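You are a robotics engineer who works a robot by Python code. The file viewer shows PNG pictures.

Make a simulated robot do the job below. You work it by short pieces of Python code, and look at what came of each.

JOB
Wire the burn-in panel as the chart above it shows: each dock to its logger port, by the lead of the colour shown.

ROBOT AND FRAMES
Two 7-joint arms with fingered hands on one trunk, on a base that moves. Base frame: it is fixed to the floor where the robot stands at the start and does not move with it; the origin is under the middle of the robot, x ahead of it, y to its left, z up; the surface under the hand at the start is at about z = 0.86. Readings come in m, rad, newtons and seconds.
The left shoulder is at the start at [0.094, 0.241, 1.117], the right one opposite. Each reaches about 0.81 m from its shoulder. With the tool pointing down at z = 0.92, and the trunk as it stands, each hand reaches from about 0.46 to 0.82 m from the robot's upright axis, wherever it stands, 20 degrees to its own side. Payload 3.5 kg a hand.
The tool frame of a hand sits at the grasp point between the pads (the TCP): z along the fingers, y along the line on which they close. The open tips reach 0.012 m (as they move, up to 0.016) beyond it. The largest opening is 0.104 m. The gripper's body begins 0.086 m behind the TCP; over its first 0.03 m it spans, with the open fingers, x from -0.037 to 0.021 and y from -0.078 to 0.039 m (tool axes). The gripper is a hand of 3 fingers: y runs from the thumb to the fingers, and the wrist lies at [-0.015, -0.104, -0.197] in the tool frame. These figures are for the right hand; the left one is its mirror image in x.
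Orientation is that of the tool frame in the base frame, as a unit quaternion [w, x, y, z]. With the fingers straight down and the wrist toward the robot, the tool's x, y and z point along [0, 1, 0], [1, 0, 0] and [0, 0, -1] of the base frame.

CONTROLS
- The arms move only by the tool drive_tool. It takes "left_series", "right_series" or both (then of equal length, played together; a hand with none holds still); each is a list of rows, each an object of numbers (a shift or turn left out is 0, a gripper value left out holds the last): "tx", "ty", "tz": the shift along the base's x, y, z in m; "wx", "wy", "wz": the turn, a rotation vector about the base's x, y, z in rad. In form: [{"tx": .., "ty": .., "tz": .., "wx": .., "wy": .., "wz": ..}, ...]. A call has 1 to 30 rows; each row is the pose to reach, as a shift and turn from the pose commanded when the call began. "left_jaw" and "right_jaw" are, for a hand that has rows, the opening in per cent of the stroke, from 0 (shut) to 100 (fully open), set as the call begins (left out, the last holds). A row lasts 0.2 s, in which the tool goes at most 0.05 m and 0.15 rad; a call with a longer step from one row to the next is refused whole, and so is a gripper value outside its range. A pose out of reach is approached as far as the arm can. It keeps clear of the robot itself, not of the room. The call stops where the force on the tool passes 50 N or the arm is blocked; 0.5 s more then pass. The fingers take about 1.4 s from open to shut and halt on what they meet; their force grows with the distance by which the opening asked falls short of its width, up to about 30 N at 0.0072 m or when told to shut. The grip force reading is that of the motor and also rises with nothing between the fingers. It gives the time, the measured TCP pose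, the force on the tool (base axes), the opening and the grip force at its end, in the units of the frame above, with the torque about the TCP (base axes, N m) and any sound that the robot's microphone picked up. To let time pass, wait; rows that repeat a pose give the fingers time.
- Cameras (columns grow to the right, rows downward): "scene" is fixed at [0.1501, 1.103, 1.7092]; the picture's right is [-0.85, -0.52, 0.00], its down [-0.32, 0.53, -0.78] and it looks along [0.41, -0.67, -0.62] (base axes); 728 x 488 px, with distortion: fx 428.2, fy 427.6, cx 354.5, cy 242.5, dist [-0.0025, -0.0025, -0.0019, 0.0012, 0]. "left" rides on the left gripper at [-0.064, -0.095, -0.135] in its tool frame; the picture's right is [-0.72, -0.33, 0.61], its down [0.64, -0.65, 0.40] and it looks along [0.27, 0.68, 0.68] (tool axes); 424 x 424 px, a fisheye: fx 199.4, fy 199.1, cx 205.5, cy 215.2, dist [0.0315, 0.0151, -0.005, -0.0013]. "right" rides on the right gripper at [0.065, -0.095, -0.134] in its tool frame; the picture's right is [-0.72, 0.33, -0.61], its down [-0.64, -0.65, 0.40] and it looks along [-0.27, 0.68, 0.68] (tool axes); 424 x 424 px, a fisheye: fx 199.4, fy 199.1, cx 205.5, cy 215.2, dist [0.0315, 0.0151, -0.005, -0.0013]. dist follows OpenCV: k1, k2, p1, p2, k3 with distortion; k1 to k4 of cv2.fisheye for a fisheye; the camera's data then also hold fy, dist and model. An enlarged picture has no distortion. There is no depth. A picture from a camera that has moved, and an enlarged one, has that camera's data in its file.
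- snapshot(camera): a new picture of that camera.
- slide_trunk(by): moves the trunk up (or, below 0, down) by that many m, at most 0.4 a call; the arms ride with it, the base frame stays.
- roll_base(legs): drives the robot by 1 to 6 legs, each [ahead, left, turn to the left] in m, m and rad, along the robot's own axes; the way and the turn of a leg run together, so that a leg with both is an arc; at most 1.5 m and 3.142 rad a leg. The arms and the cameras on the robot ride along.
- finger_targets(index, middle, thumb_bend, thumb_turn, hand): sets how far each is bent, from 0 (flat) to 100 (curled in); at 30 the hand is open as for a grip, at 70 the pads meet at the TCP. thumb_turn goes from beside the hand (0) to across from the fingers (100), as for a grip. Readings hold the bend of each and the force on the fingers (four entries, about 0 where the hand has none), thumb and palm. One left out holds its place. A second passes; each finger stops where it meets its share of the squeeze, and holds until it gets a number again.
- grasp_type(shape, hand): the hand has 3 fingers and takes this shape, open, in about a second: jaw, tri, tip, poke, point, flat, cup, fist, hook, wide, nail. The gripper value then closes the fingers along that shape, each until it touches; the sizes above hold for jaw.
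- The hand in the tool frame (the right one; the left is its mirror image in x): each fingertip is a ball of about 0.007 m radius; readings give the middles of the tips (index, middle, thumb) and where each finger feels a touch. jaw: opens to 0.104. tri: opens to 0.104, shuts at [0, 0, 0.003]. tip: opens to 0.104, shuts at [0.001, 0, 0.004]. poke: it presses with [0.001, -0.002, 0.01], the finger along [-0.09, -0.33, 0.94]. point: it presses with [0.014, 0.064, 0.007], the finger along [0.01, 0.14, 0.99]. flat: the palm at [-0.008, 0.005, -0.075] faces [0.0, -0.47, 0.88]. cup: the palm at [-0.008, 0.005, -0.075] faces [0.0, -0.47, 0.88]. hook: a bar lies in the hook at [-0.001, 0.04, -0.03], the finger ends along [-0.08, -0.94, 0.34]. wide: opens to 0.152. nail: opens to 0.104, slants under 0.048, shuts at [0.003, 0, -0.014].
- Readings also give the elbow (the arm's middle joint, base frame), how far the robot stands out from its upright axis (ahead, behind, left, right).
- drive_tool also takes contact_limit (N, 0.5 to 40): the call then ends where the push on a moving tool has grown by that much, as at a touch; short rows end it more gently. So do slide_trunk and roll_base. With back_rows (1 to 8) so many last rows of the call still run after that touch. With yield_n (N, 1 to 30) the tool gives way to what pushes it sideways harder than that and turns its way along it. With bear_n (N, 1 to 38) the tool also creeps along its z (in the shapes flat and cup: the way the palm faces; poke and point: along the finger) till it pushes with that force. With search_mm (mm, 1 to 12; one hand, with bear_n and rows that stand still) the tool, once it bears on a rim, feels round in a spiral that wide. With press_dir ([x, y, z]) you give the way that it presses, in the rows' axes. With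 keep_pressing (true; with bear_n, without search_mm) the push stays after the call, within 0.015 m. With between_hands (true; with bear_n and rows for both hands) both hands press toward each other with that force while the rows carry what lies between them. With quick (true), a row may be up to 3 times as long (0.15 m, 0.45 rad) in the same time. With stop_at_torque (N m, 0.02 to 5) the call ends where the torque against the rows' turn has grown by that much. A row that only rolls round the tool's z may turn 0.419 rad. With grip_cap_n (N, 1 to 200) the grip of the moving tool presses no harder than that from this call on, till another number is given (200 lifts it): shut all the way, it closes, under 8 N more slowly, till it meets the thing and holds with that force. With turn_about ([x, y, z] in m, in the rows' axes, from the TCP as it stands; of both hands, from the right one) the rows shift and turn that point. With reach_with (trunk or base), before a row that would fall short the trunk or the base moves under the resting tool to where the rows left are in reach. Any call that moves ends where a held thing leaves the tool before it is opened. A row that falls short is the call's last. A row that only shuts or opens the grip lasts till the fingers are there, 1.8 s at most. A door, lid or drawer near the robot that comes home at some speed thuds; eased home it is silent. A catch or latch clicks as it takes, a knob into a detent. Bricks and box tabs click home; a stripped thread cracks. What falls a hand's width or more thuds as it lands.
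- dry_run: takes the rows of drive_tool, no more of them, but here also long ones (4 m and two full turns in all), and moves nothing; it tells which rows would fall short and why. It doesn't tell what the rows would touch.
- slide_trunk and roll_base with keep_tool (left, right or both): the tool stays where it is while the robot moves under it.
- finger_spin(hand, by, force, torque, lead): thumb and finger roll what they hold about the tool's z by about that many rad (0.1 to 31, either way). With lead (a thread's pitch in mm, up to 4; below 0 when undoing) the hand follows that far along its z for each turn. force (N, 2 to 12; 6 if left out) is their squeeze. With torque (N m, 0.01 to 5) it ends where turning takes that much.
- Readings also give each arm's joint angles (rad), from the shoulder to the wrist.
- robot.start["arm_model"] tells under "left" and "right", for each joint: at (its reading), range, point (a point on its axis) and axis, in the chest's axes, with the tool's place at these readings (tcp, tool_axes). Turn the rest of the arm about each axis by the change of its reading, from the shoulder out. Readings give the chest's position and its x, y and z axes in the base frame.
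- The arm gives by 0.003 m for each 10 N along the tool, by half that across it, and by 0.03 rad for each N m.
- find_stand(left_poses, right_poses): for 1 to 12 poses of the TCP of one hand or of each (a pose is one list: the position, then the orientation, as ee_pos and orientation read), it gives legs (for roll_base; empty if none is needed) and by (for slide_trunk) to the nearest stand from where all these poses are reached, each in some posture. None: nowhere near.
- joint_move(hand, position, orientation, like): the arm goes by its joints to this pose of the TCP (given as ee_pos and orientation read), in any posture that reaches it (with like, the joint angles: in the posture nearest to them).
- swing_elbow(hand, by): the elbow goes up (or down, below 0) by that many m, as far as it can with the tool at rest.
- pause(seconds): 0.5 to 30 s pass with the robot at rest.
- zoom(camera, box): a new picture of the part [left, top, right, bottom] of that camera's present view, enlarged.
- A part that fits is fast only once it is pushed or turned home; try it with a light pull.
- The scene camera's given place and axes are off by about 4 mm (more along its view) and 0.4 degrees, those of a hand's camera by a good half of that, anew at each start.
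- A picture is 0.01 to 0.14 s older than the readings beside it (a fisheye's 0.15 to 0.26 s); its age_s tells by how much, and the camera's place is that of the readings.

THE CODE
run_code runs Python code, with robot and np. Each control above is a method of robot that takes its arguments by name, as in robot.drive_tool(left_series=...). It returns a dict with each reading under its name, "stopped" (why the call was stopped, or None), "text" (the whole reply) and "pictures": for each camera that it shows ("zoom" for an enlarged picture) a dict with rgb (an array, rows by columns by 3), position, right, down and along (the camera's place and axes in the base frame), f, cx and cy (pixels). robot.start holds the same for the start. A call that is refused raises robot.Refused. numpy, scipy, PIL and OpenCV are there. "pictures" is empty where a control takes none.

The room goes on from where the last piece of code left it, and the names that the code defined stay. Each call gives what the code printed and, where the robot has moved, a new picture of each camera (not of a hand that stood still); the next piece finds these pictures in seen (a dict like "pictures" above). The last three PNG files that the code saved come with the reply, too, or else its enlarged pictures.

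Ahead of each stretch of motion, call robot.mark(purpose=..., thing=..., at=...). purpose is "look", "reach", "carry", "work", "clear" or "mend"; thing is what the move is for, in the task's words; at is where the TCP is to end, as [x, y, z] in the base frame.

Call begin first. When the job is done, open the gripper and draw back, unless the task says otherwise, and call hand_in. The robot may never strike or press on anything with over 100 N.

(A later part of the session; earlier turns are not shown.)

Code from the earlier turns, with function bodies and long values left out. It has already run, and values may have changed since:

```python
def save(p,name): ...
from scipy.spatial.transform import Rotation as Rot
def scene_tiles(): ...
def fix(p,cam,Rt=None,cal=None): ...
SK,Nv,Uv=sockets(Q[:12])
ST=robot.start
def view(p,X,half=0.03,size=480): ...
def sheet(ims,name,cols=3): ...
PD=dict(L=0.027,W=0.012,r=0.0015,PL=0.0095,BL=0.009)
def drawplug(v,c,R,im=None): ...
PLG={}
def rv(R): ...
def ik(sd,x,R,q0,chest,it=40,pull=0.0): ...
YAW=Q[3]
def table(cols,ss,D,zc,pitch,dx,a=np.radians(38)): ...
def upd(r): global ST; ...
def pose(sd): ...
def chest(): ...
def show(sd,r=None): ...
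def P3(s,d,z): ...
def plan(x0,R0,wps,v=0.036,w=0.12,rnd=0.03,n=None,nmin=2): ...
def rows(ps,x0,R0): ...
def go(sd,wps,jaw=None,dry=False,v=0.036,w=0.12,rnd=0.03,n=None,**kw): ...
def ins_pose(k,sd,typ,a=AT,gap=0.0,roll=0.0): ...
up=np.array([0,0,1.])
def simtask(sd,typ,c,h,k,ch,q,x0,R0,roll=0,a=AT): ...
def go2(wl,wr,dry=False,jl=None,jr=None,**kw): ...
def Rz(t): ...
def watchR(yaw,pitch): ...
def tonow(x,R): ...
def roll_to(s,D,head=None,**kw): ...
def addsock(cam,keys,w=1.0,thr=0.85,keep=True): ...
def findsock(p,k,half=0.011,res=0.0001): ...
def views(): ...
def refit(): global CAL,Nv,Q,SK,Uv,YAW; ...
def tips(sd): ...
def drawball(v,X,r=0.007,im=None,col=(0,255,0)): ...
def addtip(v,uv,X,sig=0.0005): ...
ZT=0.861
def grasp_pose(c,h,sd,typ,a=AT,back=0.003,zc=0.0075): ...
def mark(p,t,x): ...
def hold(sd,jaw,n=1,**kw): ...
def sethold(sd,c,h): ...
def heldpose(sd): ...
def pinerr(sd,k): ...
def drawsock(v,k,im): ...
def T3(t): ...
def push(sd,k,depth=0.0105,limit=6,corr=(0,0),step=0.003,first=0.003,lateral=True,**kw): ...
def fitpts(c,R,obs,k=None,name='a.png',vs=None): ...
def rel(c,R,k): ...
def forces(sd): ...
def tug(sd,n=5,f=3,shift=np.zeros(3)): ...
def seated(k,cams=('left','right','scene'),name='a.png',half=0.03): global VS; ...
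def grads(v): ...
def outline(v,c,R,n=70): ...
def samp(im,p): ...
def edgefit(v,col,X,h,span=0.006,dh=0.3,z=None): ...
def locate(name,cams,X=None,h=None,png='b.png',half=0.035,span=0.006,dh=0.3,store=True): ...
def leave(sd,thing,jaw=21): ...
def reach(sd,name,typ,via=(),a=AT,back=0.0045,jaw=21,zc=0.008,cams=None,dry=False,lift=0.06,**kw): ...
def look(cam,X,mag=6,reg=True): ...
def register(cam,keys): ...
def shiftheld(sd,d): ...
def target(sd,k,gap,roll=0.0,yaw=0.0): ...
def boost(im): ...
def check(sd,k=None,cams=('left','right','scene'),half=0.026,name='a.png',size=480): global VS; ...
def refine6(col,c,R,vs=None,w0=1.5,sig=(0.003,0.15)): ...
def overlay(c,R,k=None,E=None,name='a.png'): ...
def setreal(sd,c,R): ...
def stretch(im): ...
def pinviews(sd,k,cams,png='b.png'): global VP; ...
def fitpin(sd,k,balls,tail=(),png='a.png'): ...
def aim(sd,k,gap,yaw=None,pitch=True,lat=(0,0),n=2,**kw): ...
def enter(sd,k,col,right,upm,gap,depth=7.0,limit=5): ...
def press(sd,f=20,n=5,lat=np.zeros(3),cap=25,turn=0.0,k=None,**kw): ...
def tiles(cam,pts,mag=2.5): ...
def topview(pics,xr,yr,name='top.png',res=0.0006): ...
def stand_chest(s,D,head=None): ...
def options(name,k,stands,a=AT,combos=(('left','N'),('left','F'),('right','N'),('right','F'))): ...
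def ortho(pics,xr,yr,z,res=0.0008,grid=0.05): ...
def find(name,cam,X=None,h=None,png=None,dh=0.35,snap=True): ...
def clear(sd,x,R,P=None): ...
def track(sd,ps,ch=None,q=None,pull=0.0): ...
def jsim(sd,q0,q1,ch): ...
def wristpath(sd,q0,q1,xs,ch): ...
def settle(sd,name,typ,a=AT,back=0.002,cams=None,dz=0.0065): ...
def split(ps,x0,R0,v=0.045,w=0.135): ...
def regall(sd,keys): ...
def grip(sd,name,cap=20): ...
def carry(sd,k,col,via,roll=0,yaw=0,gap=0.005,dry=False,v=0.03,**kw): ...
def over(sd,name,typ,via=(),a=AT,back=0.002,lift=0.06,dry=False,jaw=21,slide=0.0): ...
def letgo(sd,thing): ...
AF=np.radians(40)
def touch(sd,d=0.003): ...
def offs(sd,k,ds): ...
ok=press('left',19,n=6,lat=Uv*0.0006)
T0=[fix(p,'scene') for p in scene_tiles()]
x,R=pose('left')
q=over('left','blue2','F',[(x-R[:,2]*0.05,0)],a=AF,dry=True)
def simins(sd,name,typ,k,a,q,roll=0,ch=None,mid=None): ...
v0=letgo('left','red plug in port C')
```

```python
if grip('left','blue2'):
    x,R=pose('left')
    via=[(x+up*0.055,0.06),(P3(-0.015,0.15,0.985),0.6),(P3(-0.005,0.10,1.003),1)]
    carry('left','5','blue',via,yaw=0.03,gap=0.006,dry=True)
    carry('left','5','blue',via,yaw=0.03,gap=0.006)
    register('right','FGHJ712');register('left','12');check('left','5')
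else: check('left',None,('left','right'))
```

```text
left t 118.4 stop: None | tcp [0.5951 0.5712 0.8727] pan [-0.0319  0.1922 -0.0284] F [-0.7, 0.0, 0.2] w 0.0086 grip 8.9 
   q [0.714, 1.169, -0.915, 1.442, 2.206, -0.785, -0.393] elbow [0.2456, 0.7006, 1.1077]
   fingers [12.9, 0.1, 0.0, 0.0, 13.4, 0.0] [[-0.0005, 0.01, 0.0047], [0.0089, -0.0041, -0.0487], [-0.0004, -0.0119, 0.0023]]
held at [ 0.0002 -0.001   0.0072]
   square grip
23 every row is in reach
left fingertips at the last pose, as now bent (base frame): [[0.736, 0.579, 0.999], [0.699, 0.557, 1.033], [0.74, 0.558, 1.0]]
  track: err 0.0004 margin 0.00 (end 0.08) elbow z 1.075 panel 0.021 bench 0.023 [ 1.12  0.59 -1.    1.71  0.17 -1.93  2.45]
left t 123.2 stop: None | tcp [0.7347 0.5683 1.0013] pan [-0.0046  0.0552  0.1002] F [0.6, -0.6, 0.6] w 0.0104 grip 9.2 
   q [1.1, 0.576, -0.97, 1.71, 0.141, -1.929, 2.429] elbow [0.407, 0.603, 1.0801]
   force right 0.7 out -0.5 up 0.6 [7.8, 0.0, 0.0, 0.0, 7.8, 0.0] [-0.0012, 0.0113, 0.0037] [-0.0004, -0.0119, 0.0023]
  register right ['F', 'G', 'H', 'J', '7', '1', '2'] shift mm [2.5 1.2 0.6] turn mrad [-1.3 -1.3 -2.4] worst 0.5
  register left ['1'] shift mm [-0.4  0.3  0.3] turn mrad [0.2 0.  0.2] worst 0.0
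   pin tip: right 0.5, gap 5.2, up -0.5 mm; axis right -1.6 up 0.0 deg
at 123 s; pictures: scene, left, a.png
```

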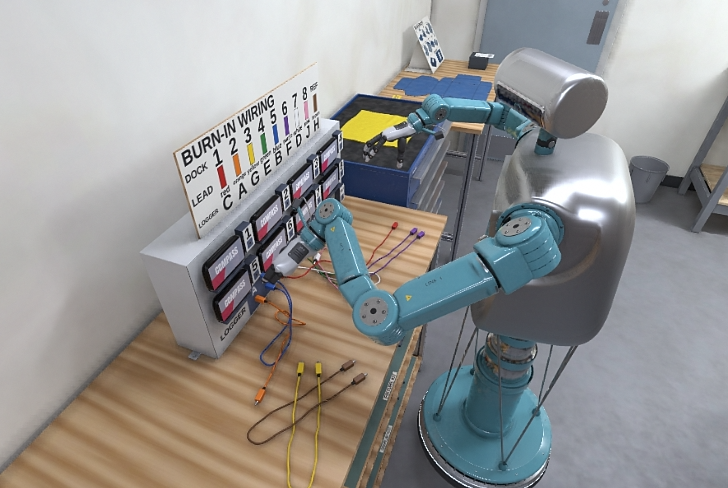

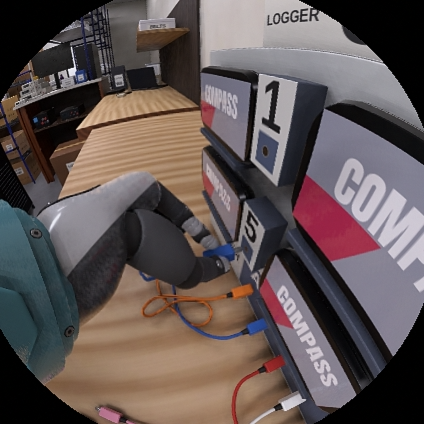

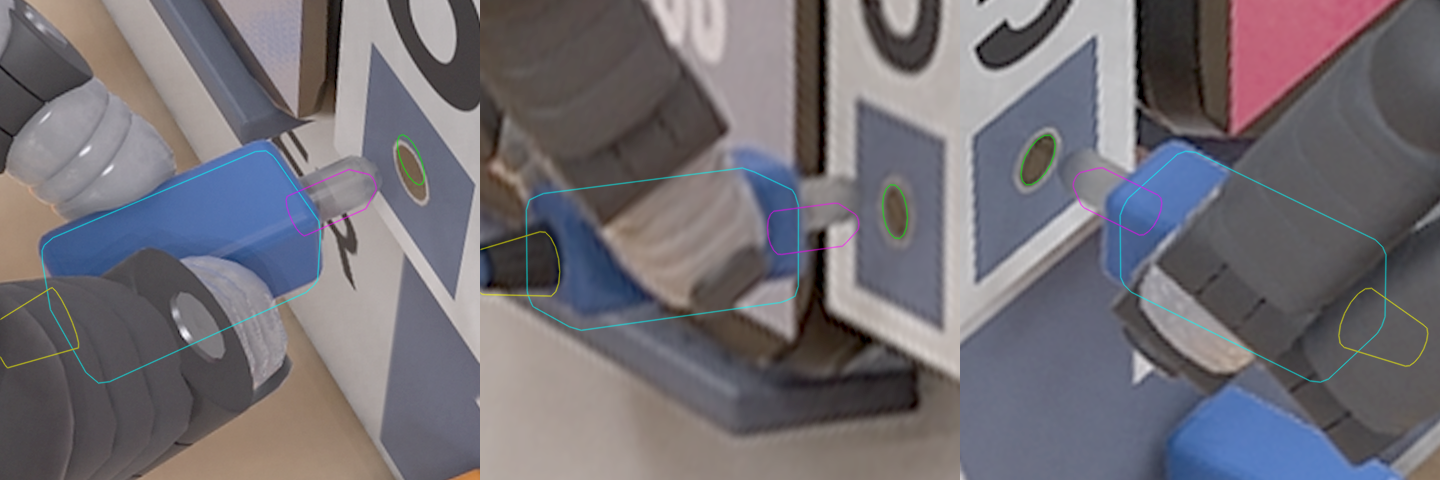

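```python
o=offs('left','5',[(-1,-22),(-1,-26),(-12,-16)])
d=enter('left','5','blue',*o)
register('right','FGHJ712');check('left','5')
```

```text
res [ 0.3 -0.3  0.2  0.   0.4  0.4]
   pin tip: right -0.6, gap 4.7, up 2.1 mm; axis right -1.6 up 0.0 deg
left t 125.2 stop: stopped in row 5 (left hand): the force on the tool changed by as much as was asked; the commanded pose now lies on the row's line, as far along as the tool got | tcp [0.7447 0.569  0.9988] pan [-0.0035  0.0453  0.0977] F [-1.6, 0.6, -0.1] w 0.0098 grip 17.4 
   q [1.107, 0.559, -0.969, 1.667, 0.133, -1.904, 2.419] elbow [0.4085, 0.5972, 1.0757]
   force right -0.9 out 1.5 up -0.1 [15.0, 0.1, 0.0, 0.1, 14.6, 0.1] [-0.0017, 0.0112, 0.0043] [-0.0007, -0.0109, 0.0019]
   depth by the arm 5.2 mm
  register right ['F', 'G', 'H', 'J', '7', '1', '2'] shift mm [2.5 1.2 0.5] turn mrad [-1.3 -1.4 -2.5] worst 0.4
   pin tip: right 0.5, gap -5.2, up -0.4 mm; axis right -1.6 up 0.0 deg
at 125 s; pictures: scene, left, a.png
```

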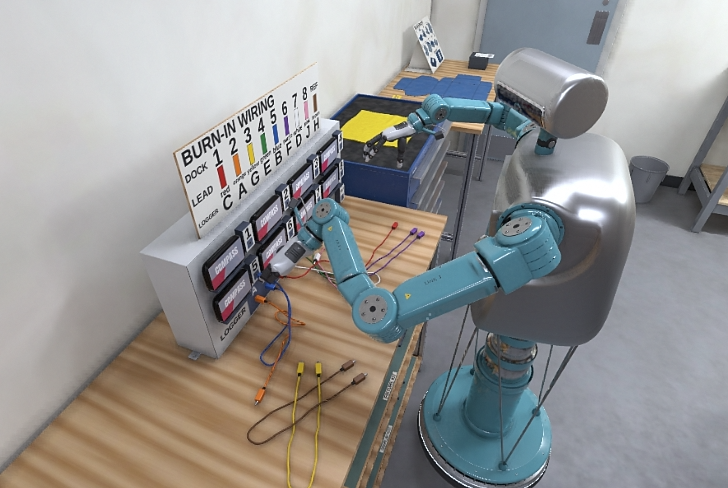

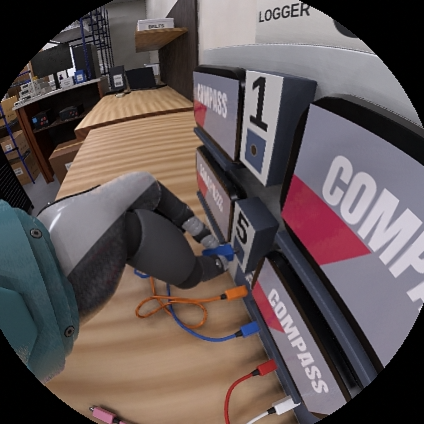

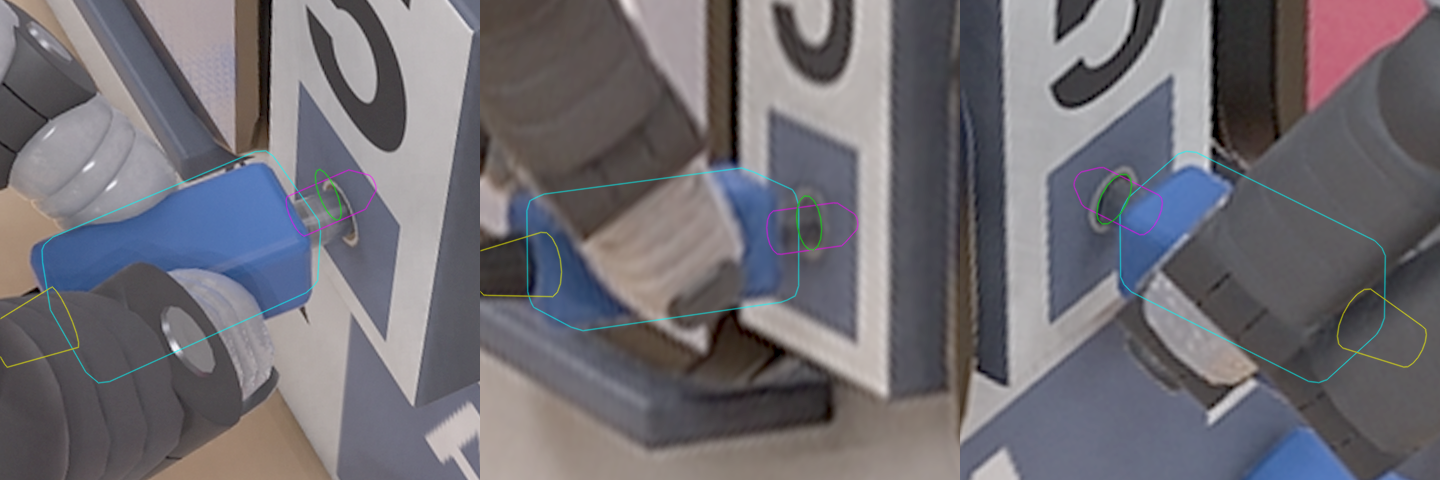

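```python
ok=press('left',19,n=6,lat=Uv*0.0005);print(ok,ST['left_wrist_torque'])
if ok: tug('left',n=4,f=2.5)
register('right','FGHJ712');seated('5',('left','scene'),'b.png')
ims=find('purple1','scene',(0.579,0.051),-92)+find('purple2','scene',(0.551,0.056),-95)+find('red2','scene',(0.645,0.055),-83);sheet(ims,'a.png')
for n_,k in[('purple2','6'),('red2','1')]: options(n_,k,[(0.29,0.665),(0.37,0.665),(0.3,0.72)],a=AF)
```

```text
left t 126.6 stop: None | tcp [0.7507 0.5694 1.    ] pan [-0.0029  0.0393  0.0989] F [-10.8, -1.1, 2.1] w 0.0088 grip 25.1 
   q [1.119, 0.541, -0.969, 1.625, 0.131, -1.888, 2.407] elbow [0.4145, 0.5946, 1.0785]
   ! heard: snap
   force right -0.8 out 10.8 up 2.1 [24.5, 0.0, 0.0, 0.0, 25.0, 0.0] [-0.0012, 0.0105, 0.0042] [-0.0002, -0.0099, 0.002]
   went 6.0 mm
True [-0.02, 0.0, 0.05]
left t 127.9 stop: None | tcp [0.7492 0.5682 0.9987] pan [-0.0019  0.041   0.0976] F [3.9, -0.5, -1.0] w 0.0091 grip 25.4 
   q [1.108, 0.55, -0.965, 1.651, 0.127, -1.894, 2.412] elbow [0.4085, 0.597, 1.0771]
   force right 1.2 out -3.8 up -1.0 [18.2, 0.0, 0.1, 0.1, 19.0, 0.0] [-0.0018, 0.0101, 0.0039] [-0.0033, -0.0117, 0.0016]
   mean [-0.36, -0.69, -0.02]
  register right ['F', 'G', 'H', 'J', '7', '1', '2'] shift mm [2.1 1.5 0.8] turn mrad [-1.4 -1.  -0.9] worst 0.4
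   purple1 scene [0.5775 0.053  0.867 ] -96.0 deg, err 0.08, edges 1.00
   purple2 scene [0.55   0.0589 0.867 ] -99.9 deg, err 0.07, edges 1.00
   red2 scene [0.645  0.0574 0.867 ] -84.9 deg, err 0.05, edges 0.98
purple2 -> 6 [(0.29, 0.665), (0.37, 0.665), (0.3, 0.72)]
   left  N  0.11/ 0.59 |  0.43/ 0.61 |    --/ 0.86   wrist s,d [0.36 0.14]
   left  F  0.28/ 0.36 |  0.09/ 0.38 |  0.42/ 0.43   wrist s,d [0.27 0.4 ]
   right N  0.14/ 0.41 |  0.01/ 0.12 |  0.11/ 0.21   wrist s,d [0.27 0.4 ]
   right F  0.34/   -- |  0.14/   -- |  0.14/   --   wrist s,d [0.36 0.14]
red2 -> 1 [(0.29, 0.665), (0.37, 0.665), (0.3, 0.72)]
   left  N    --/ 0.74 |  0.25/ 0.83 |    --/ 0.66   wrist s,d [0.34 0.08]
   left  F  0.36/ 0.32 |  0.32/ 0.38 |  0.37/ 0.45   wrist s,d [0.31 0.35]
   right N  0.22/   -- |  0.14/   -- |  0.29/   --   wrist s,d [0.31 0.35]
   right F  0.05/   -- |    --/   -- |    --/   --   wrist s,d [0.33 0.08]
at 128 s; pictures: scene, left, b.png, a.png
```

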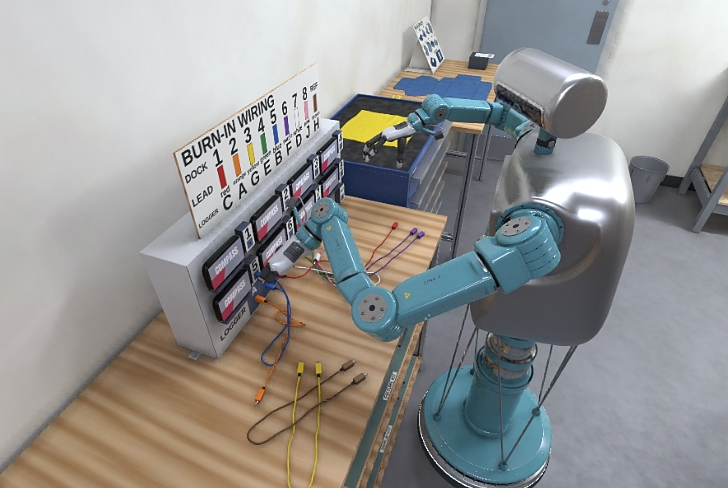

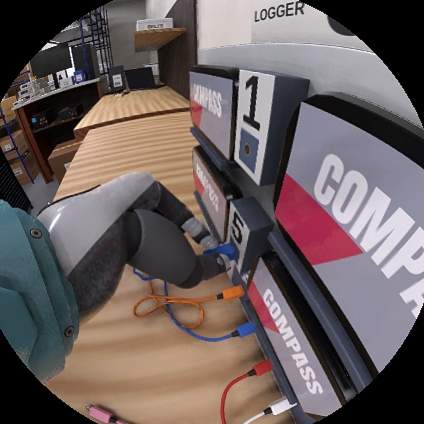

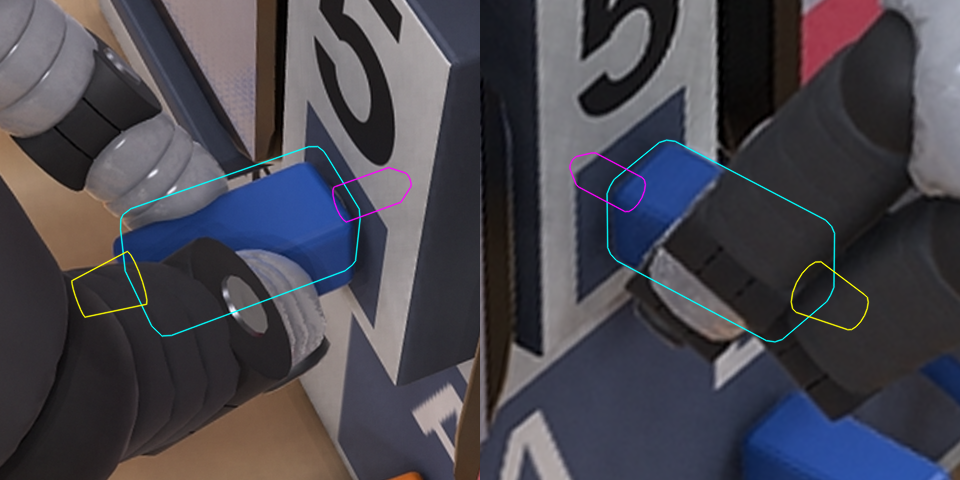

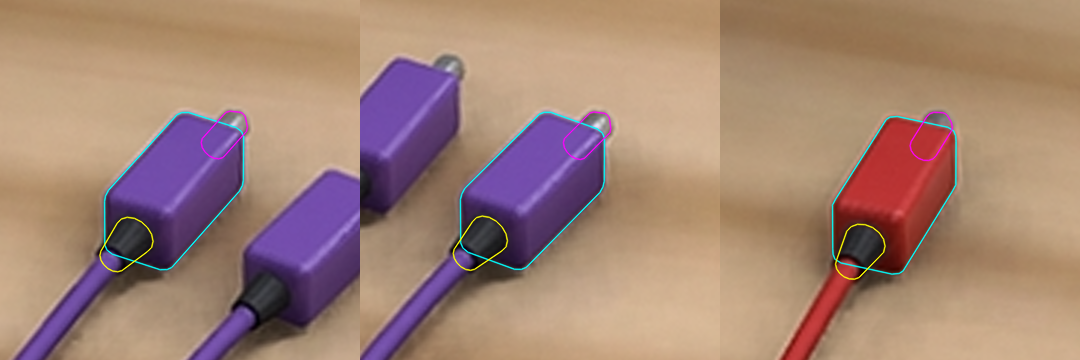

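```python
x,R=pose('left');via=[(x-R[:,2]*0.05,0),(P3(0.17,0.2,1.02),0.45)]
q=over('left','purple2','F',via,a=AF,slide=0.024,dry=True)
simins('left','purple2','F','6',AF,q)
```

```text
21 every row is in reach
left fingertips at the last pose, as now bent (base frame): [[0.562, 0.083, 0.879], [0.558, 0.132, 0.921], [0.541, 0.086, 0.882]]
  track: err 0.0070 margin 0.00 (end 0.59) elbow z 1.015 panel 0.016 bench 0.018 [ 0.96  0.28 -1.52  1.93  0.31 -0.91  1.66]
  track: err 0.0245 margin 0.00 (end 0.09) elbow z 0.994 panel 0.003 bench 0.024 [ 0.96 -0.15 -0.64  1.33 -0.56 -1.91  2.15]
at 128 s; pictures: scene
```

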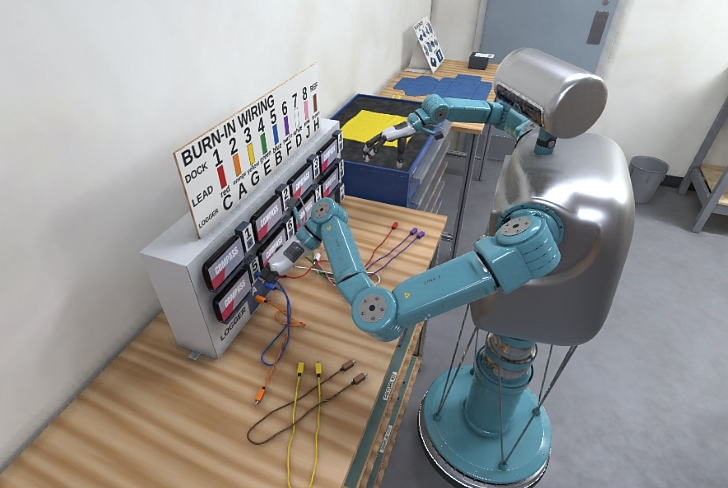

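```python
v0=letgo('left','blue plug in dock 5')
over('left','purple2','F',[(x-R[:,2]*0.05,0),(P3(0.17,0.2,1.02),0.45)],a=AF,slide=0.024,jaw=19)
xg,Rg=grasp_pose(*PLG['purple2'],'left','F',AF,0.002,0.011);xg=xg-Rg[:,1]*0.001;x0,R0=pose('left');f=Rz(PLG['purple2'][1])[:,0]
ps=[(xg-f*0.022+up*0.001,Rg),(xg-f*0.015,Rg),(xg-f*0.007,Rg),(xg-f*0.001,Rg),(xg-up*0.001,Rg),(xg-up*0.005,Rg)]
upd(robot.drive_tool(left_series=rows(ps,x0,R0),contact_limit=3));show('left');print(tips('left')[[0,2],2],(pose('left')[0]-xg)*1000)
c,h=PLG['purple2'];sheet([drawplug(v,c,Rz(h)) for v in[view(look(cm,c),c,0.04,400) for cm in('left','scene')]],'a.png')
seated('5',('scene',),'b.png')
```

```text
left t 129.6 stop: None | tcp [0.7481 0.569  0.9999] pan [-0.0029  0.0419  0.0988] F [0.2, 0.0, 0.8] w 0.0203 grip 0.0 
   q [1.108, 0.548, -0.965, 1.649, 0.127, -1.897, 2.412] elbow [0.4095, 0.5963, 1.0777]
   fingers [0.0, 0.1, 0.0, 0.0, 0.0, 0.0] [[0.0002, 0.0177, 0.0048], [0.0092, -0.0047, -0.0499], [0.0001, -0.0186, 0.0028]]
left t 134.6 stop: None | tcp [0.553  0.0864 0.8799] pan [ 0.438   0.3185 -0.0212] F [0.8, 0.2, 0.3] w 0.0194 grip 0.0 
   q [1.072, 0.279, -1.634, 1.934, 0.283, -0.874, 1.81] elbow [0.4307, 0.5175, 1.0358]
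left t 136.9 stop: stopped in row 6 (left hand): the force on the tool changed by as much as was asked; the commanded pose now lies on the row's line, as far along as the tool got | tcp [0.5516 0.0637 0.871 ] pan [ 0.4601  0.3239 -0.0301] F [-0.4, -0.2, 1.9] w 0.019 grip 0.0 
   q [1.054, 0.204, -1.644, 1.871, 0.264, -0.88, 1.829] elbow [0.4354, 0.4969, 1.0313]
[0.8677 0.8694] [ 0.8834  0.8234 -3.5922]
at 137 s; pictures: scene, left, a.png, b.png
```

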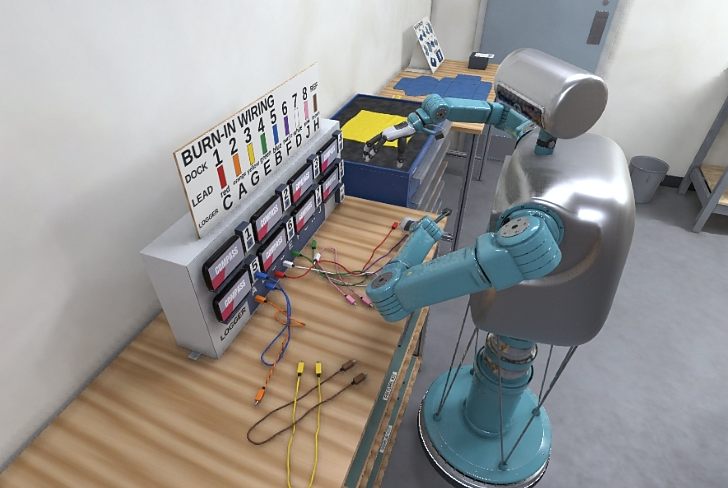

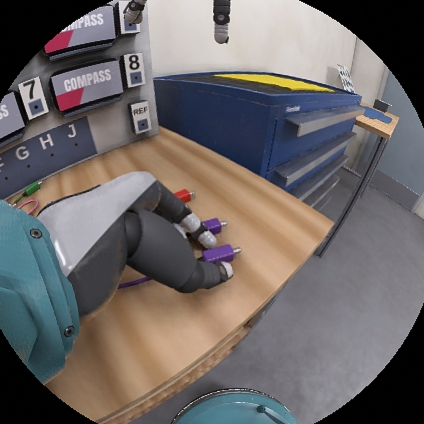

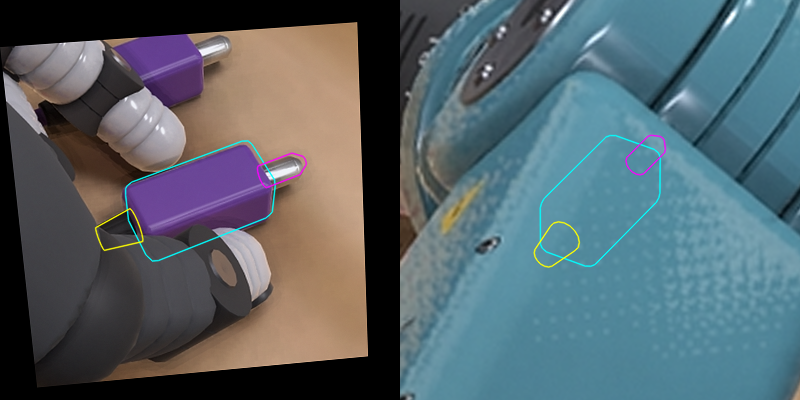

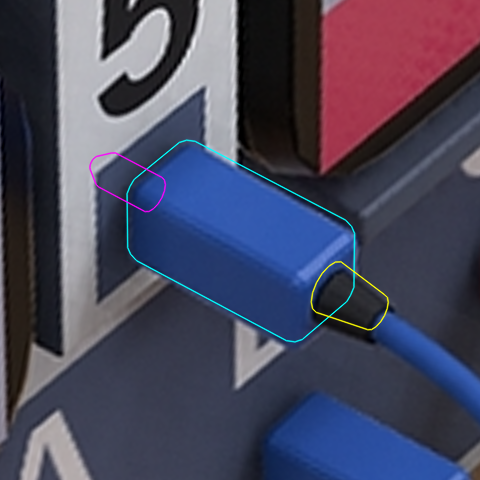

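```python
ok=grip('left','purple2');x,R=pose('left')
via=[(x+up*0.05,0.03),(P3(0.37,0.2,0.99),0.3),(P3(0.21,0.125,1.005),0.8)]
for roll in(0,-0.25,-0.5): carry('left','6','purple',via,yaw=0.03,gap=0.006,roll=roll,dry=True)
check('left',None,('left',))
```

```text
left t 138.2 stop: None | tcp [0.5519 0.0637 0.8708] pan [ 0.4602  0.3236 -0.0303] F [0.1, -0.2, 0.8] w 0.0091 grip 8.7 
   q [1.054, 0.204, -1.644, 1.869, 0.264, -0.88, 1.829] elbow [0.4354, 0.4969, 1.0313]
   fingers [8.8, 0.0, 0.0, 0.1, 9.2, 0.0] [[-0.0018, 0.0112, 0.0041], [0.0093, -0.0031, -0.0533], [-0.0005, -0.0123, 0.0024]]
held at [-0.0014 -0.0006  0.0062]
   square grip
24 every row is in reach
left fingertips at the last pose, as now bent (base frame): [[0.765, 0.402, 0.999], [0.724, 0.379, 1.036], [0.769, 0.38, 1.0]]
  track: err 0.0315 margin 0.00 (end 0.02) elbow z 1.034 panel 0.021 bench 0.021 [ 1.51  0.16 -1.56  1.4   0.58 -1.98  2.93]
24 every row is in reach
left fingertips at the last pose, as now bent (base frame): [[0.765, 0.402, 0.996], [0.723, 0.389, 1.035], [0.769, 0.381, 1.002]]
  track: err 0.0143 margin 0.00 (end 0.03) elbow z 1.034 panel 0.021 bench 0.021 [ 1.27  0.23 -1.15  1.53  0.35 -1.98  2.81]
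24 every row is in reach
left fingertips at the last pose, as now bent (base frame): [[0.765, 0.402, 0.993], [0.721, 0.398, 1.032], [0.769, 0.382, 1.005]]
  track: err 0.0000 margin 0.06 (end 0.12) elbow z 1.034 panel 0.021 bench 0.021 [ 1.15  0.29 -0.95  1.63  0.39 -1.89  2.83]
at 138 s; pictures: scene, left, a.png
```

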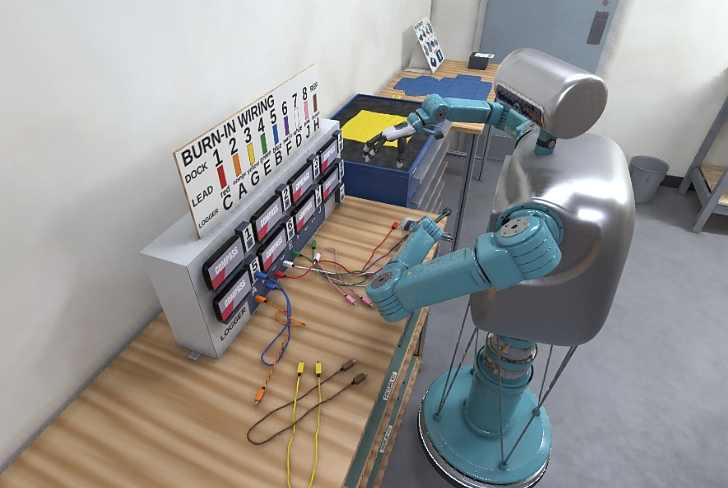

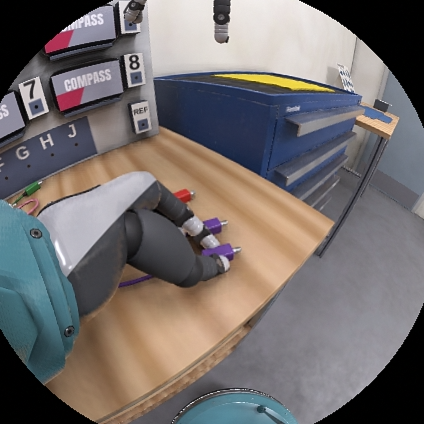

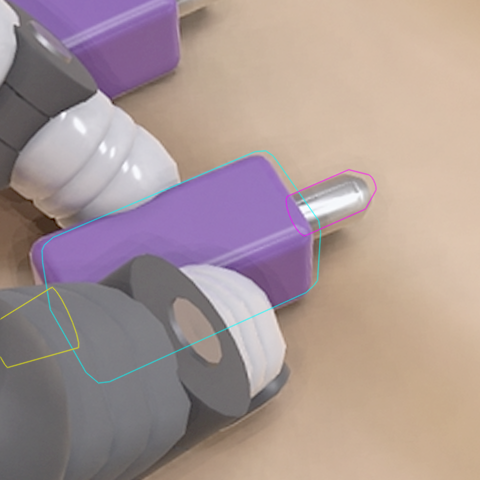

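```python
def stand_chest(s,D,head=None,z=None):
    z=ST['chest position'][2] if z is None else z;f=np.clip((1.347-z)/(1.347-1.211),0,2);hd=YAW if head is None else head
    return P3(s,D,0)+Rz(hd)@np.array([0.0467*f,0,z]),Rz(hd)@Rot.from_euler('y',0.124*f).as_matrix()
q0=np.array(ST['left_joint angles'])
for st in[(0.287,0.666,None,1.211),(0.287,0.666,None,1.29),(0.36,0.666,None,1.29),(0.36,0.70,None,1.25)]:
    ch=stand_chest(*st);print(st);dz=st[3]-1.211
    q=ik('left',x+up*0.05,R,q0,ch,30)[0]
    for roll in(0,-0.3):
        xi,Ri=target('left','6',-0.01,roll,0.03);w=rv(Ri@R.T)
        qq=track('left',plan(x+up*0.05,R,[(p,Rot.from_rotvec(w*f).as_matrix()@R) for p,f in via[1:]]+[(xi-Nv*0.03,Ri),(xi,Ri)]),ch,q,pull=0.03)
    qr=track('left',plan(xi,Ri,[(xi-Nv*0.1,Ri),grasp_pose(*PLG['red2'],'left','F',AF)]),ch,qq,pull=0.03)
    simins('left','red2','F','1',AF,qr,-0.3,ch)
```

```text
(0.287, 0.666, None, 1.211)
  track: err 0.0159 margin 0.00 (end 0.11) elbow z 0.985 panel 0.005 bench 0.059 [ 0.91 -0.23 -0.54  1.34 -0.72 -1.89  2.08]
  track: err 0.0122 margin 0.00 (end 0.07) elbow z 0.999 panel 0.005 bench 0.064 [ 0.93 -0.1  -0.53  1.5  -0.36 -1.94  2.25]
  track: err 0.0074 margin 0.00 (end 0.34) elbow z 0.924 panel 0.020 bench 0.009 [ 0.59 -0.07 -1.03  1.62  0.08 -1.03  1.31]
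  track: err 0.0168 margin 0.00 (end 0.10) elbow z 0.940 panel 0.003 bench 0.020 [ 1.02 -0.12  0.1   1.7  -0.58 -1.91  1.5 ]
(0.287, 0.666, None, 1.29)
  track: err 0.0000 margin 0.19 (end 0.19) elbow z 1.044 panel 0.005 bench 0.064 [ 0.84 -0.21 -0.59  1.06 -0.64 -1.69  2.3 ]
  track: err 0.0000 margin 0.25 (end 0.27) elbow z 1.042 panel 0.005 bench 0.064 [ 0.79 -0.13 -0.51  1.26 -0.4  -1.67  2.34]
  track: err 0.0000 margin 0.16 (end 0.33) elbow z 1.003 panel 0.020 bench 0.009 [ 0.56 -0.07 -1.1   1.28  0.09 -0.72  1.37]
  track: err 0.0000 margin 0.11 (end 0.21) elbow z 1.013 panel 0.003 bench 0.025 [ 0.84  0.19 -0.22  1.57 -0.18 -1.8   1.92]
(0.36, 0.666, None, 1.29)
  track: err 0.0000 margin 0.22 (end 0.32) elbow z 1.047 panel 0.005 bench 0.064 [ 0.77 -0.02 -0.57  1.27 -0.55 -1.69  2.22]
  track: err 0.0000 margin 0.25 (end 0.33) elbow z 1.053 panel 0.005 bench 0.064 [ 0.76  0.08 -0.51  1.41 -0.25 -1.68  2.3 ]
  track: err 0.0000 margin 0.16 (end 0.54) elbow z 0.998 panel 0.020 bench 0.009 [ 0.5   0.14 -1.04  1.51  0.2  -0.74  1.27]
  track: err 0.0000 margin 0.18 (end 0.28) elbow z 1.017 panel 0.003 bench 0.025 [ 0.84  0.37 -0.2   1.55 -0.   -1.73  1.9 ]
(0.36, 0.7, None, 1.25)
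  track: err 0.0000 margin 0.14 (end 0.25) elbow z 1.043 panel 0.005 bench 0.064 [ 0.96  0.02 -0.67  1.21 -0.39 -1.75  2.24]
  track: err 0.0000 margin 0.19 (end 0.28) elbow z 1.048 panel 0.005 bench 0.064 [ 0.95  0.13 -0.61  1.34 -0.1  -1.73  2.35]
  track: err 0.0000 margin 0.05 (end 0.55) elbow z 0.973 panel 0.020 bench 0.009 [ 0.62  0.15 -1.03  1.56  0.28 -0.84  1.26]
  track: err 0.0000 margin 0.14 (end 0.26) elbow z 0.995 panel 0.003 bench 0.025 [ 1.03  0.39 -0.27  1.43  0.06 -1.75  1.91]
at 138 s; pictures: none, as the robot has not moved
```

```python
mark('carry','purple lead to dock 6',target('left','6',-PD['PL'])[0])
upd(robot.slide_trunk(by=0.08));show('left');print(ST['chest position'],ST['chest axes'])
via=[(P3(0.37,0.2,1.0),0.3),(P3(0.21,0.125,1.005),0.8)]
carry('left','6','purple',via,yaw=0.03,gap=0.006,dry=True)
```

```text
left t 139.7 stop: None | tcp [0.5514 0.0634 0.9509] pan [0.4604 0.3241 0.0498] F [-0.4, -0.3, -1.0] w 0.0092 grip 8.7 
   q [0.49, 0.089, -1.079, 1.813, 0.312, -1.004, 1.11] elbow [0.32, 0.4425, 1.0229]
[0.2062, 0.1784, 1.2936] [[0.9826, 0.1729, -0.0681], [-0.1733, 0.9849, 0.0001], [0.067, 0.0117, 0.9977]]
22 every row is in reach
left fingertips at the last pose, as now bent (base frame): [[0.766, 0.403, 0.999], [0.722, 0.381, 1.04], [0.769, 0.38, 0.999]]
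  track: err 0.0000 margin 0.15 (end 0.15) elbow z 1.017 panel 0.021 bench 0.092 [ 0.75 -0.26 -0.5   1.17 -0.78 -1.68  2.22]
at 140 s; pictures: scene, right, left
```

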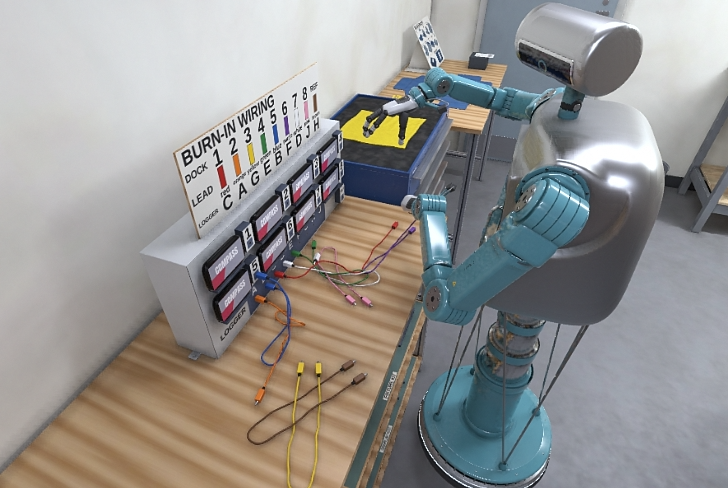

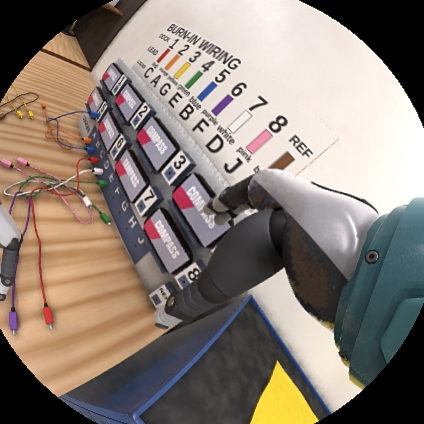

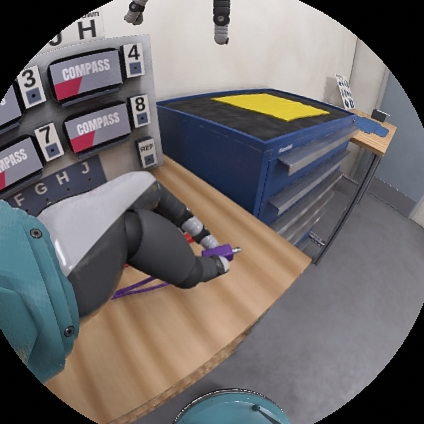

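```python
carry('left','6','purple',via,yaw=0.03,gap=0.006)
register('right','FGHJ73');register('left','21');check('left','6')
```

```text
left t 144.7 stop: None | tcp [0.7638 0.3899 1.0004] pan [0.1762 0.0578 0.0993] F [-0.1, 0.8, 0.1] w 0.0093 grip 9.1 
   q [0.904, -0.054, -0.878, 1.18, -0.347, -1.829, 2.454] elbow [0.4231, 0.4182, 1.1075]
   force right -0.8 out -0.0 up 0.1 [8.5, 0.0, 0.1, 0.0, 8.5, 0.0] [-0.0018, 0.0112, 0.0041] [-0.0012, -0.0111, 0.0032]
  register right ['F', 'G', 'H', 'J', '7', '3'] shift mm [ 0.8  1.1 -0.4] turn mrad [ 1.4 -0.8 -0.6] worst 0.5
  register left ['2', '1'] shift mm [-0.   3.2  0.4] turn mrad [ 1.  -0.  -2.8] worst 0.3
   pin tip: right 0.9, gap 7.2, up 0.5 mm; axis right -1.6 up 0.0 deg
at 145 s; pictures: scene, left, a.png
```

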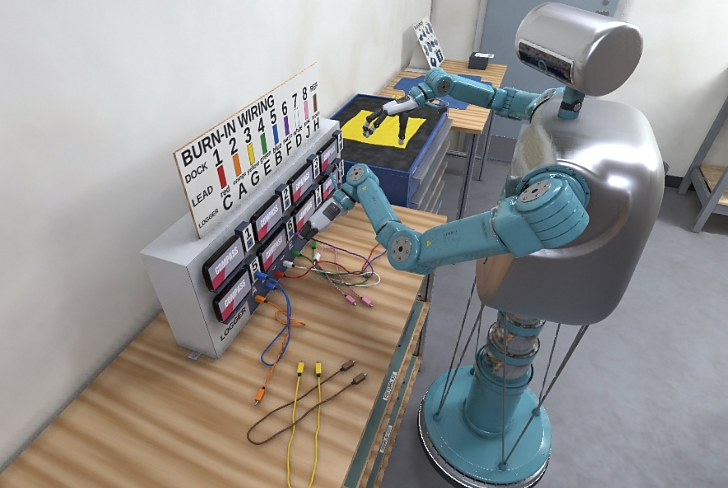

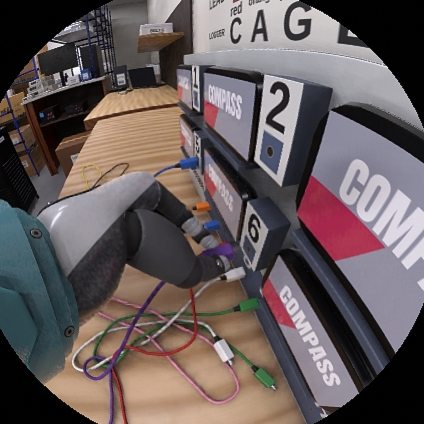

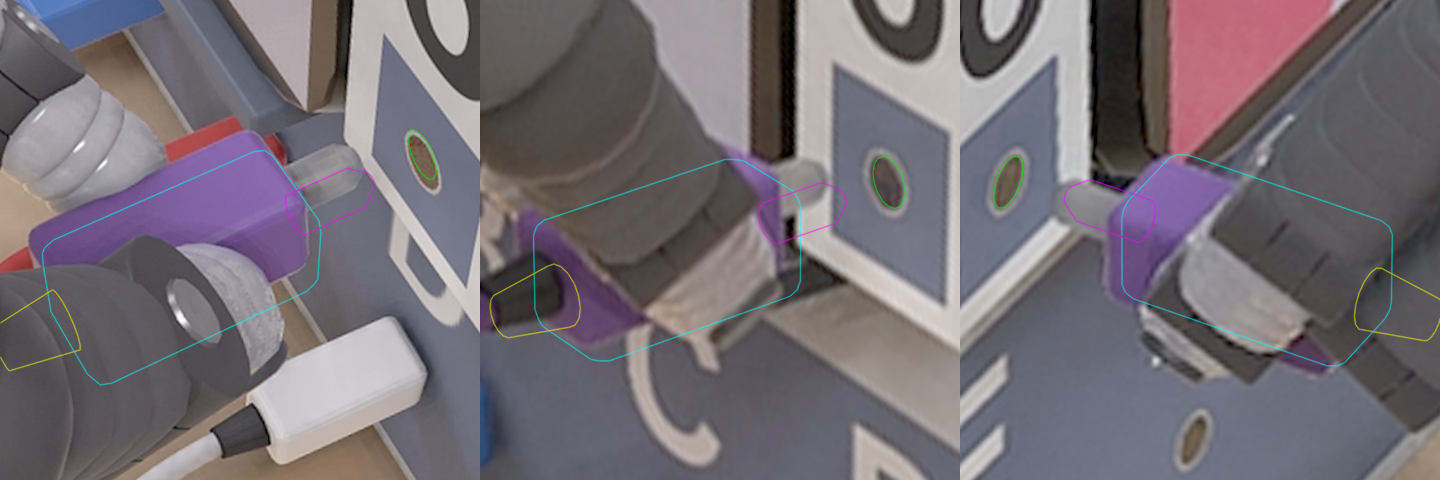

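```python
o=offs('left','6',[(-14,-31),(-22,-23),(-10,1)])
d=enter('left','6','purple',*o)
register('right','FGHJ73');check('left','6')
```

```text
res [-0.6  0.6  0.6 -0.5 -0.2  0.1]
   pin tip: right -2.2, gap 7.7, up 2.4 mm; axis right -1.6 up 0.0 deg
left t 146.8 stop: stopped in row 5 (left hand): the force on the tool changed by as much as was asked; the commanded pose now lies on the row's line, as far along as the tool got | tcp [0.7752 0.3937 0.998 ] pan [0.1744 0.0459 0.0969] F [-4.4, 2.0, -0.1] w 0.0092 grip 18.2 
   q [1.0, -0.03, -1.012, 1.093, -0.182, -1.805, 2.553] elbow [0.4365, 0.4263, 1.1264]
   force right -2.7 out 4.0 up -0.1 [17.8, 0.0, 0.0, 0.1, 15.8, 0.1] [-0.0044, 0.0105, 0.0047] [-0.0007, -0.0097, 0.0027]
   depth by the arm 4.2 mm
  register right ['F', 'G', 'H', 'J', '7', '3'] shift mm [2.6 0.9 0.3] turn mrad [ 0.4 -1.8 -1.5] worst 0.5
   pin tip: right -4.0, gap -4.2, up 0.0 mm; axis right -1.8 up 0.0 deg
at 147 s; pictures: scene, left, a.png
```

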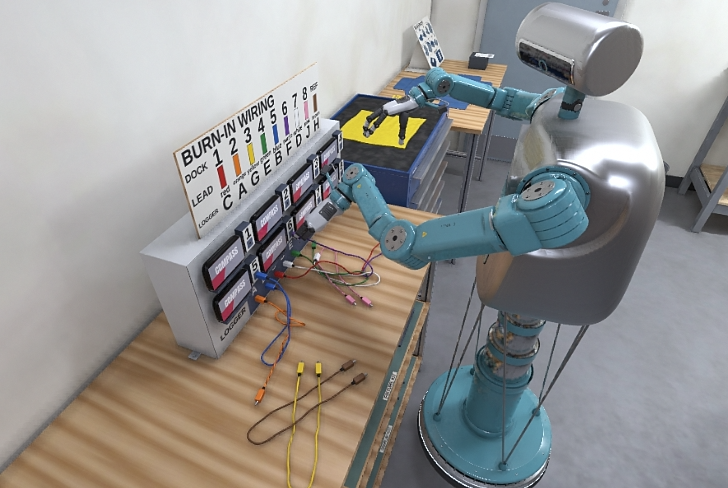

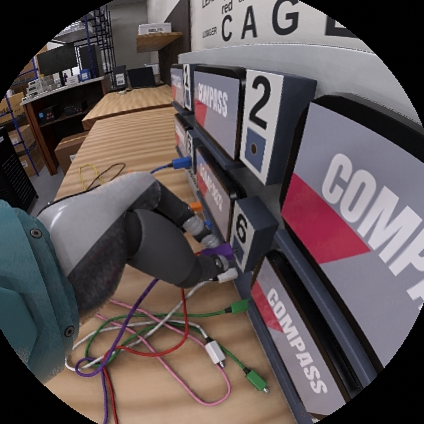

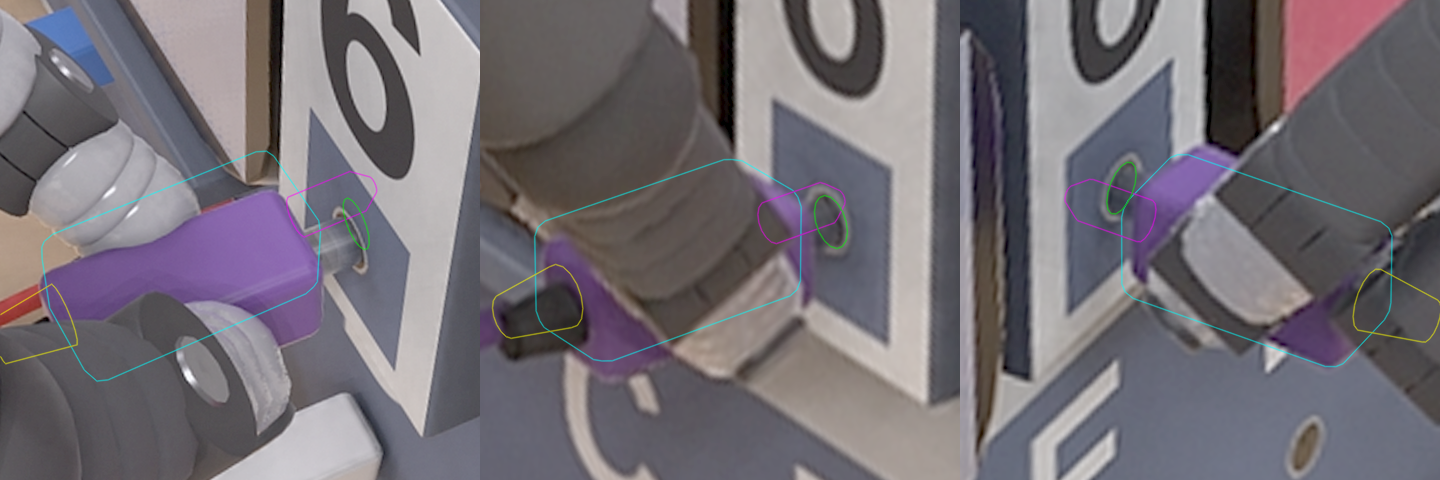

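```python
ok=press('left',19,n=6,lat=-Uv*0.001);print(ok,ST['left_wrist_torque'])
if ok: tug('left',n=4,f=2.5)
register('right','FGHJ73');seated('6',('left','scene'),'b.png')
ims=find('red2','right')+find('purple1','right');sheet(ims,'c.png')
topview([look('right',P3(0.3,0.2,ZT),1)]+tiles('right',[(0.6,0.1),(0.6,0.3),(0.74,0.3)]),(0.46,0.88),(-0.04,0.5),'a.png',0.0008)
```

```text
left t 148.2 stop: None | tcp [0.7828 0.3924 0.9991] pan [0.177  0.0387 0.098 ] F [-9.9, -1.8, 0.9] w 0.0085 grip 25.0 
   q [1.021, -0.051, -1.004, 1.035, -0.178, -1.773, 2.546] elbow [0.4408, 0.4228, 1.1317]
   ! heard: snap
   force right 0.0 out 10.1 up 0.9 [24.8, 0.1, 0.0, 0.0, 24.6, 0.1] [-0.0015, 0.0109, 0.0042] [0.0004, -0.0108, 0.0022]
   went 7.3 mm
True [0.01, 0.03, 0.02]
left t 149.5 stop: None | tcp [0.7823 0.3922 0.9975] pan [0.1771 0.0392 0.0964] F [4.8, -0.8, 0.0] w 0.0085 grip 22.4 
   q [1.007, -0.038, -1.004, 1.072, -0.185, -1.791, 2.546] elbow [0.4366, 0.4263, 1.1276]
   force right 1.6 out -4.6 up 0.0 [13.7, 0.1, 0.0, 0.0, 14.8, 0.0] [-0.0015, 0.0109, 0.0042] [-0.0019, -0.011, 0.0031]
   mean [0.2, -0.46, 0.18]
  register right ['F', 'G', 'H', 'J', '7', '3'] shift mm [ 1.3 -0.1  1.2] turn mrad [ 0.  -1.2 -1.5] worst 0.5
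   red2 right [0.6449 0.056  0.867 ] -89.1 deg, err 0.09, edges 0.98
   purple1 right [0.5853 0.0683 0.867 ] -105.1 deg, err 0.15, edges 1.00
at 150 s; pictures: scene, left, b.png, c.png, a.png
```

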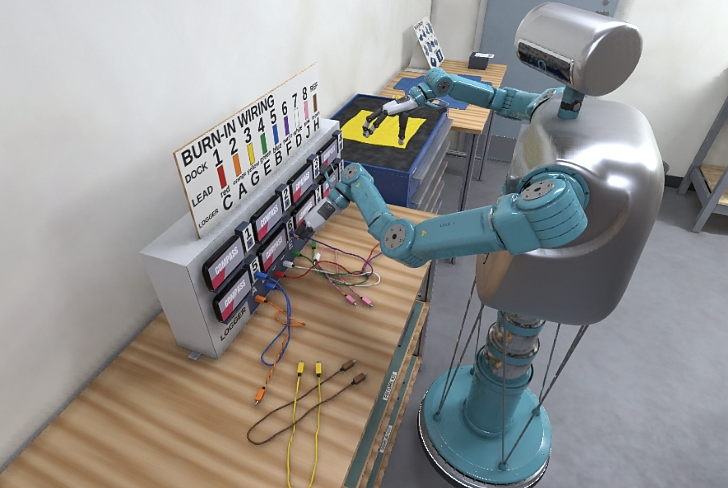

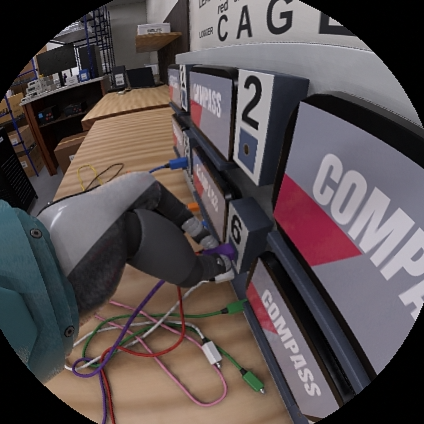

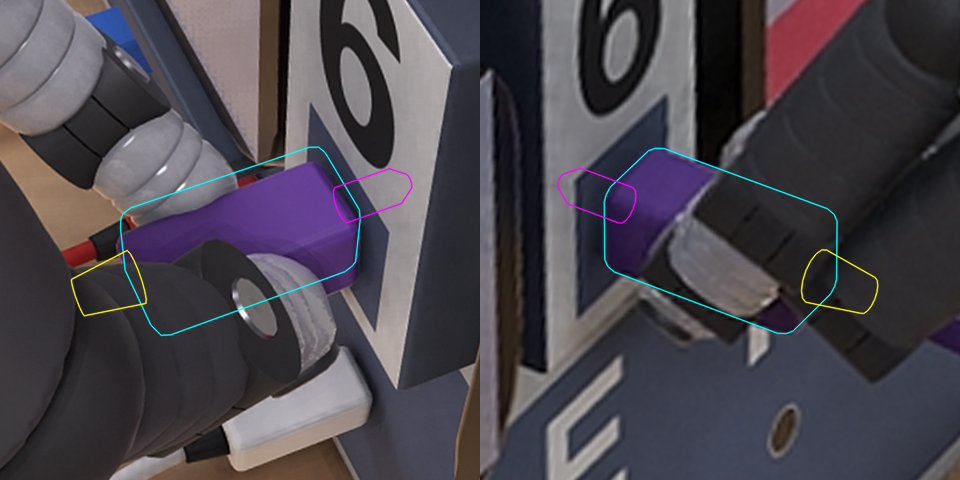

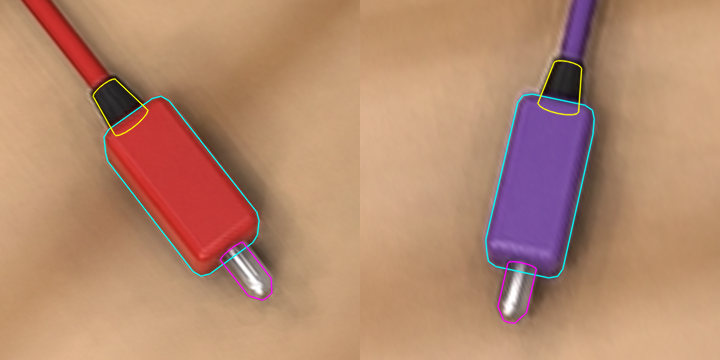

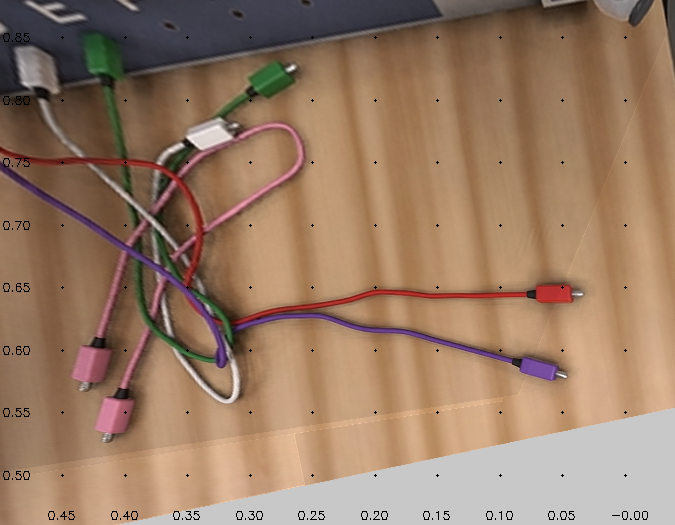

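```python
X=np.array([0.665,0.345,0.875])
VS=[view(look('right',X,3.2),X,0.105,720),view(look('left',X,2.2),X,0.105,720)];sheet(VS,'a.png')
X=np.array([0.69,0.35,0.875]);save(view(look('scene',X,5),X,0.11,720),'b.png')
```

```text
at 150 s; pictures: a.png, b.png
```

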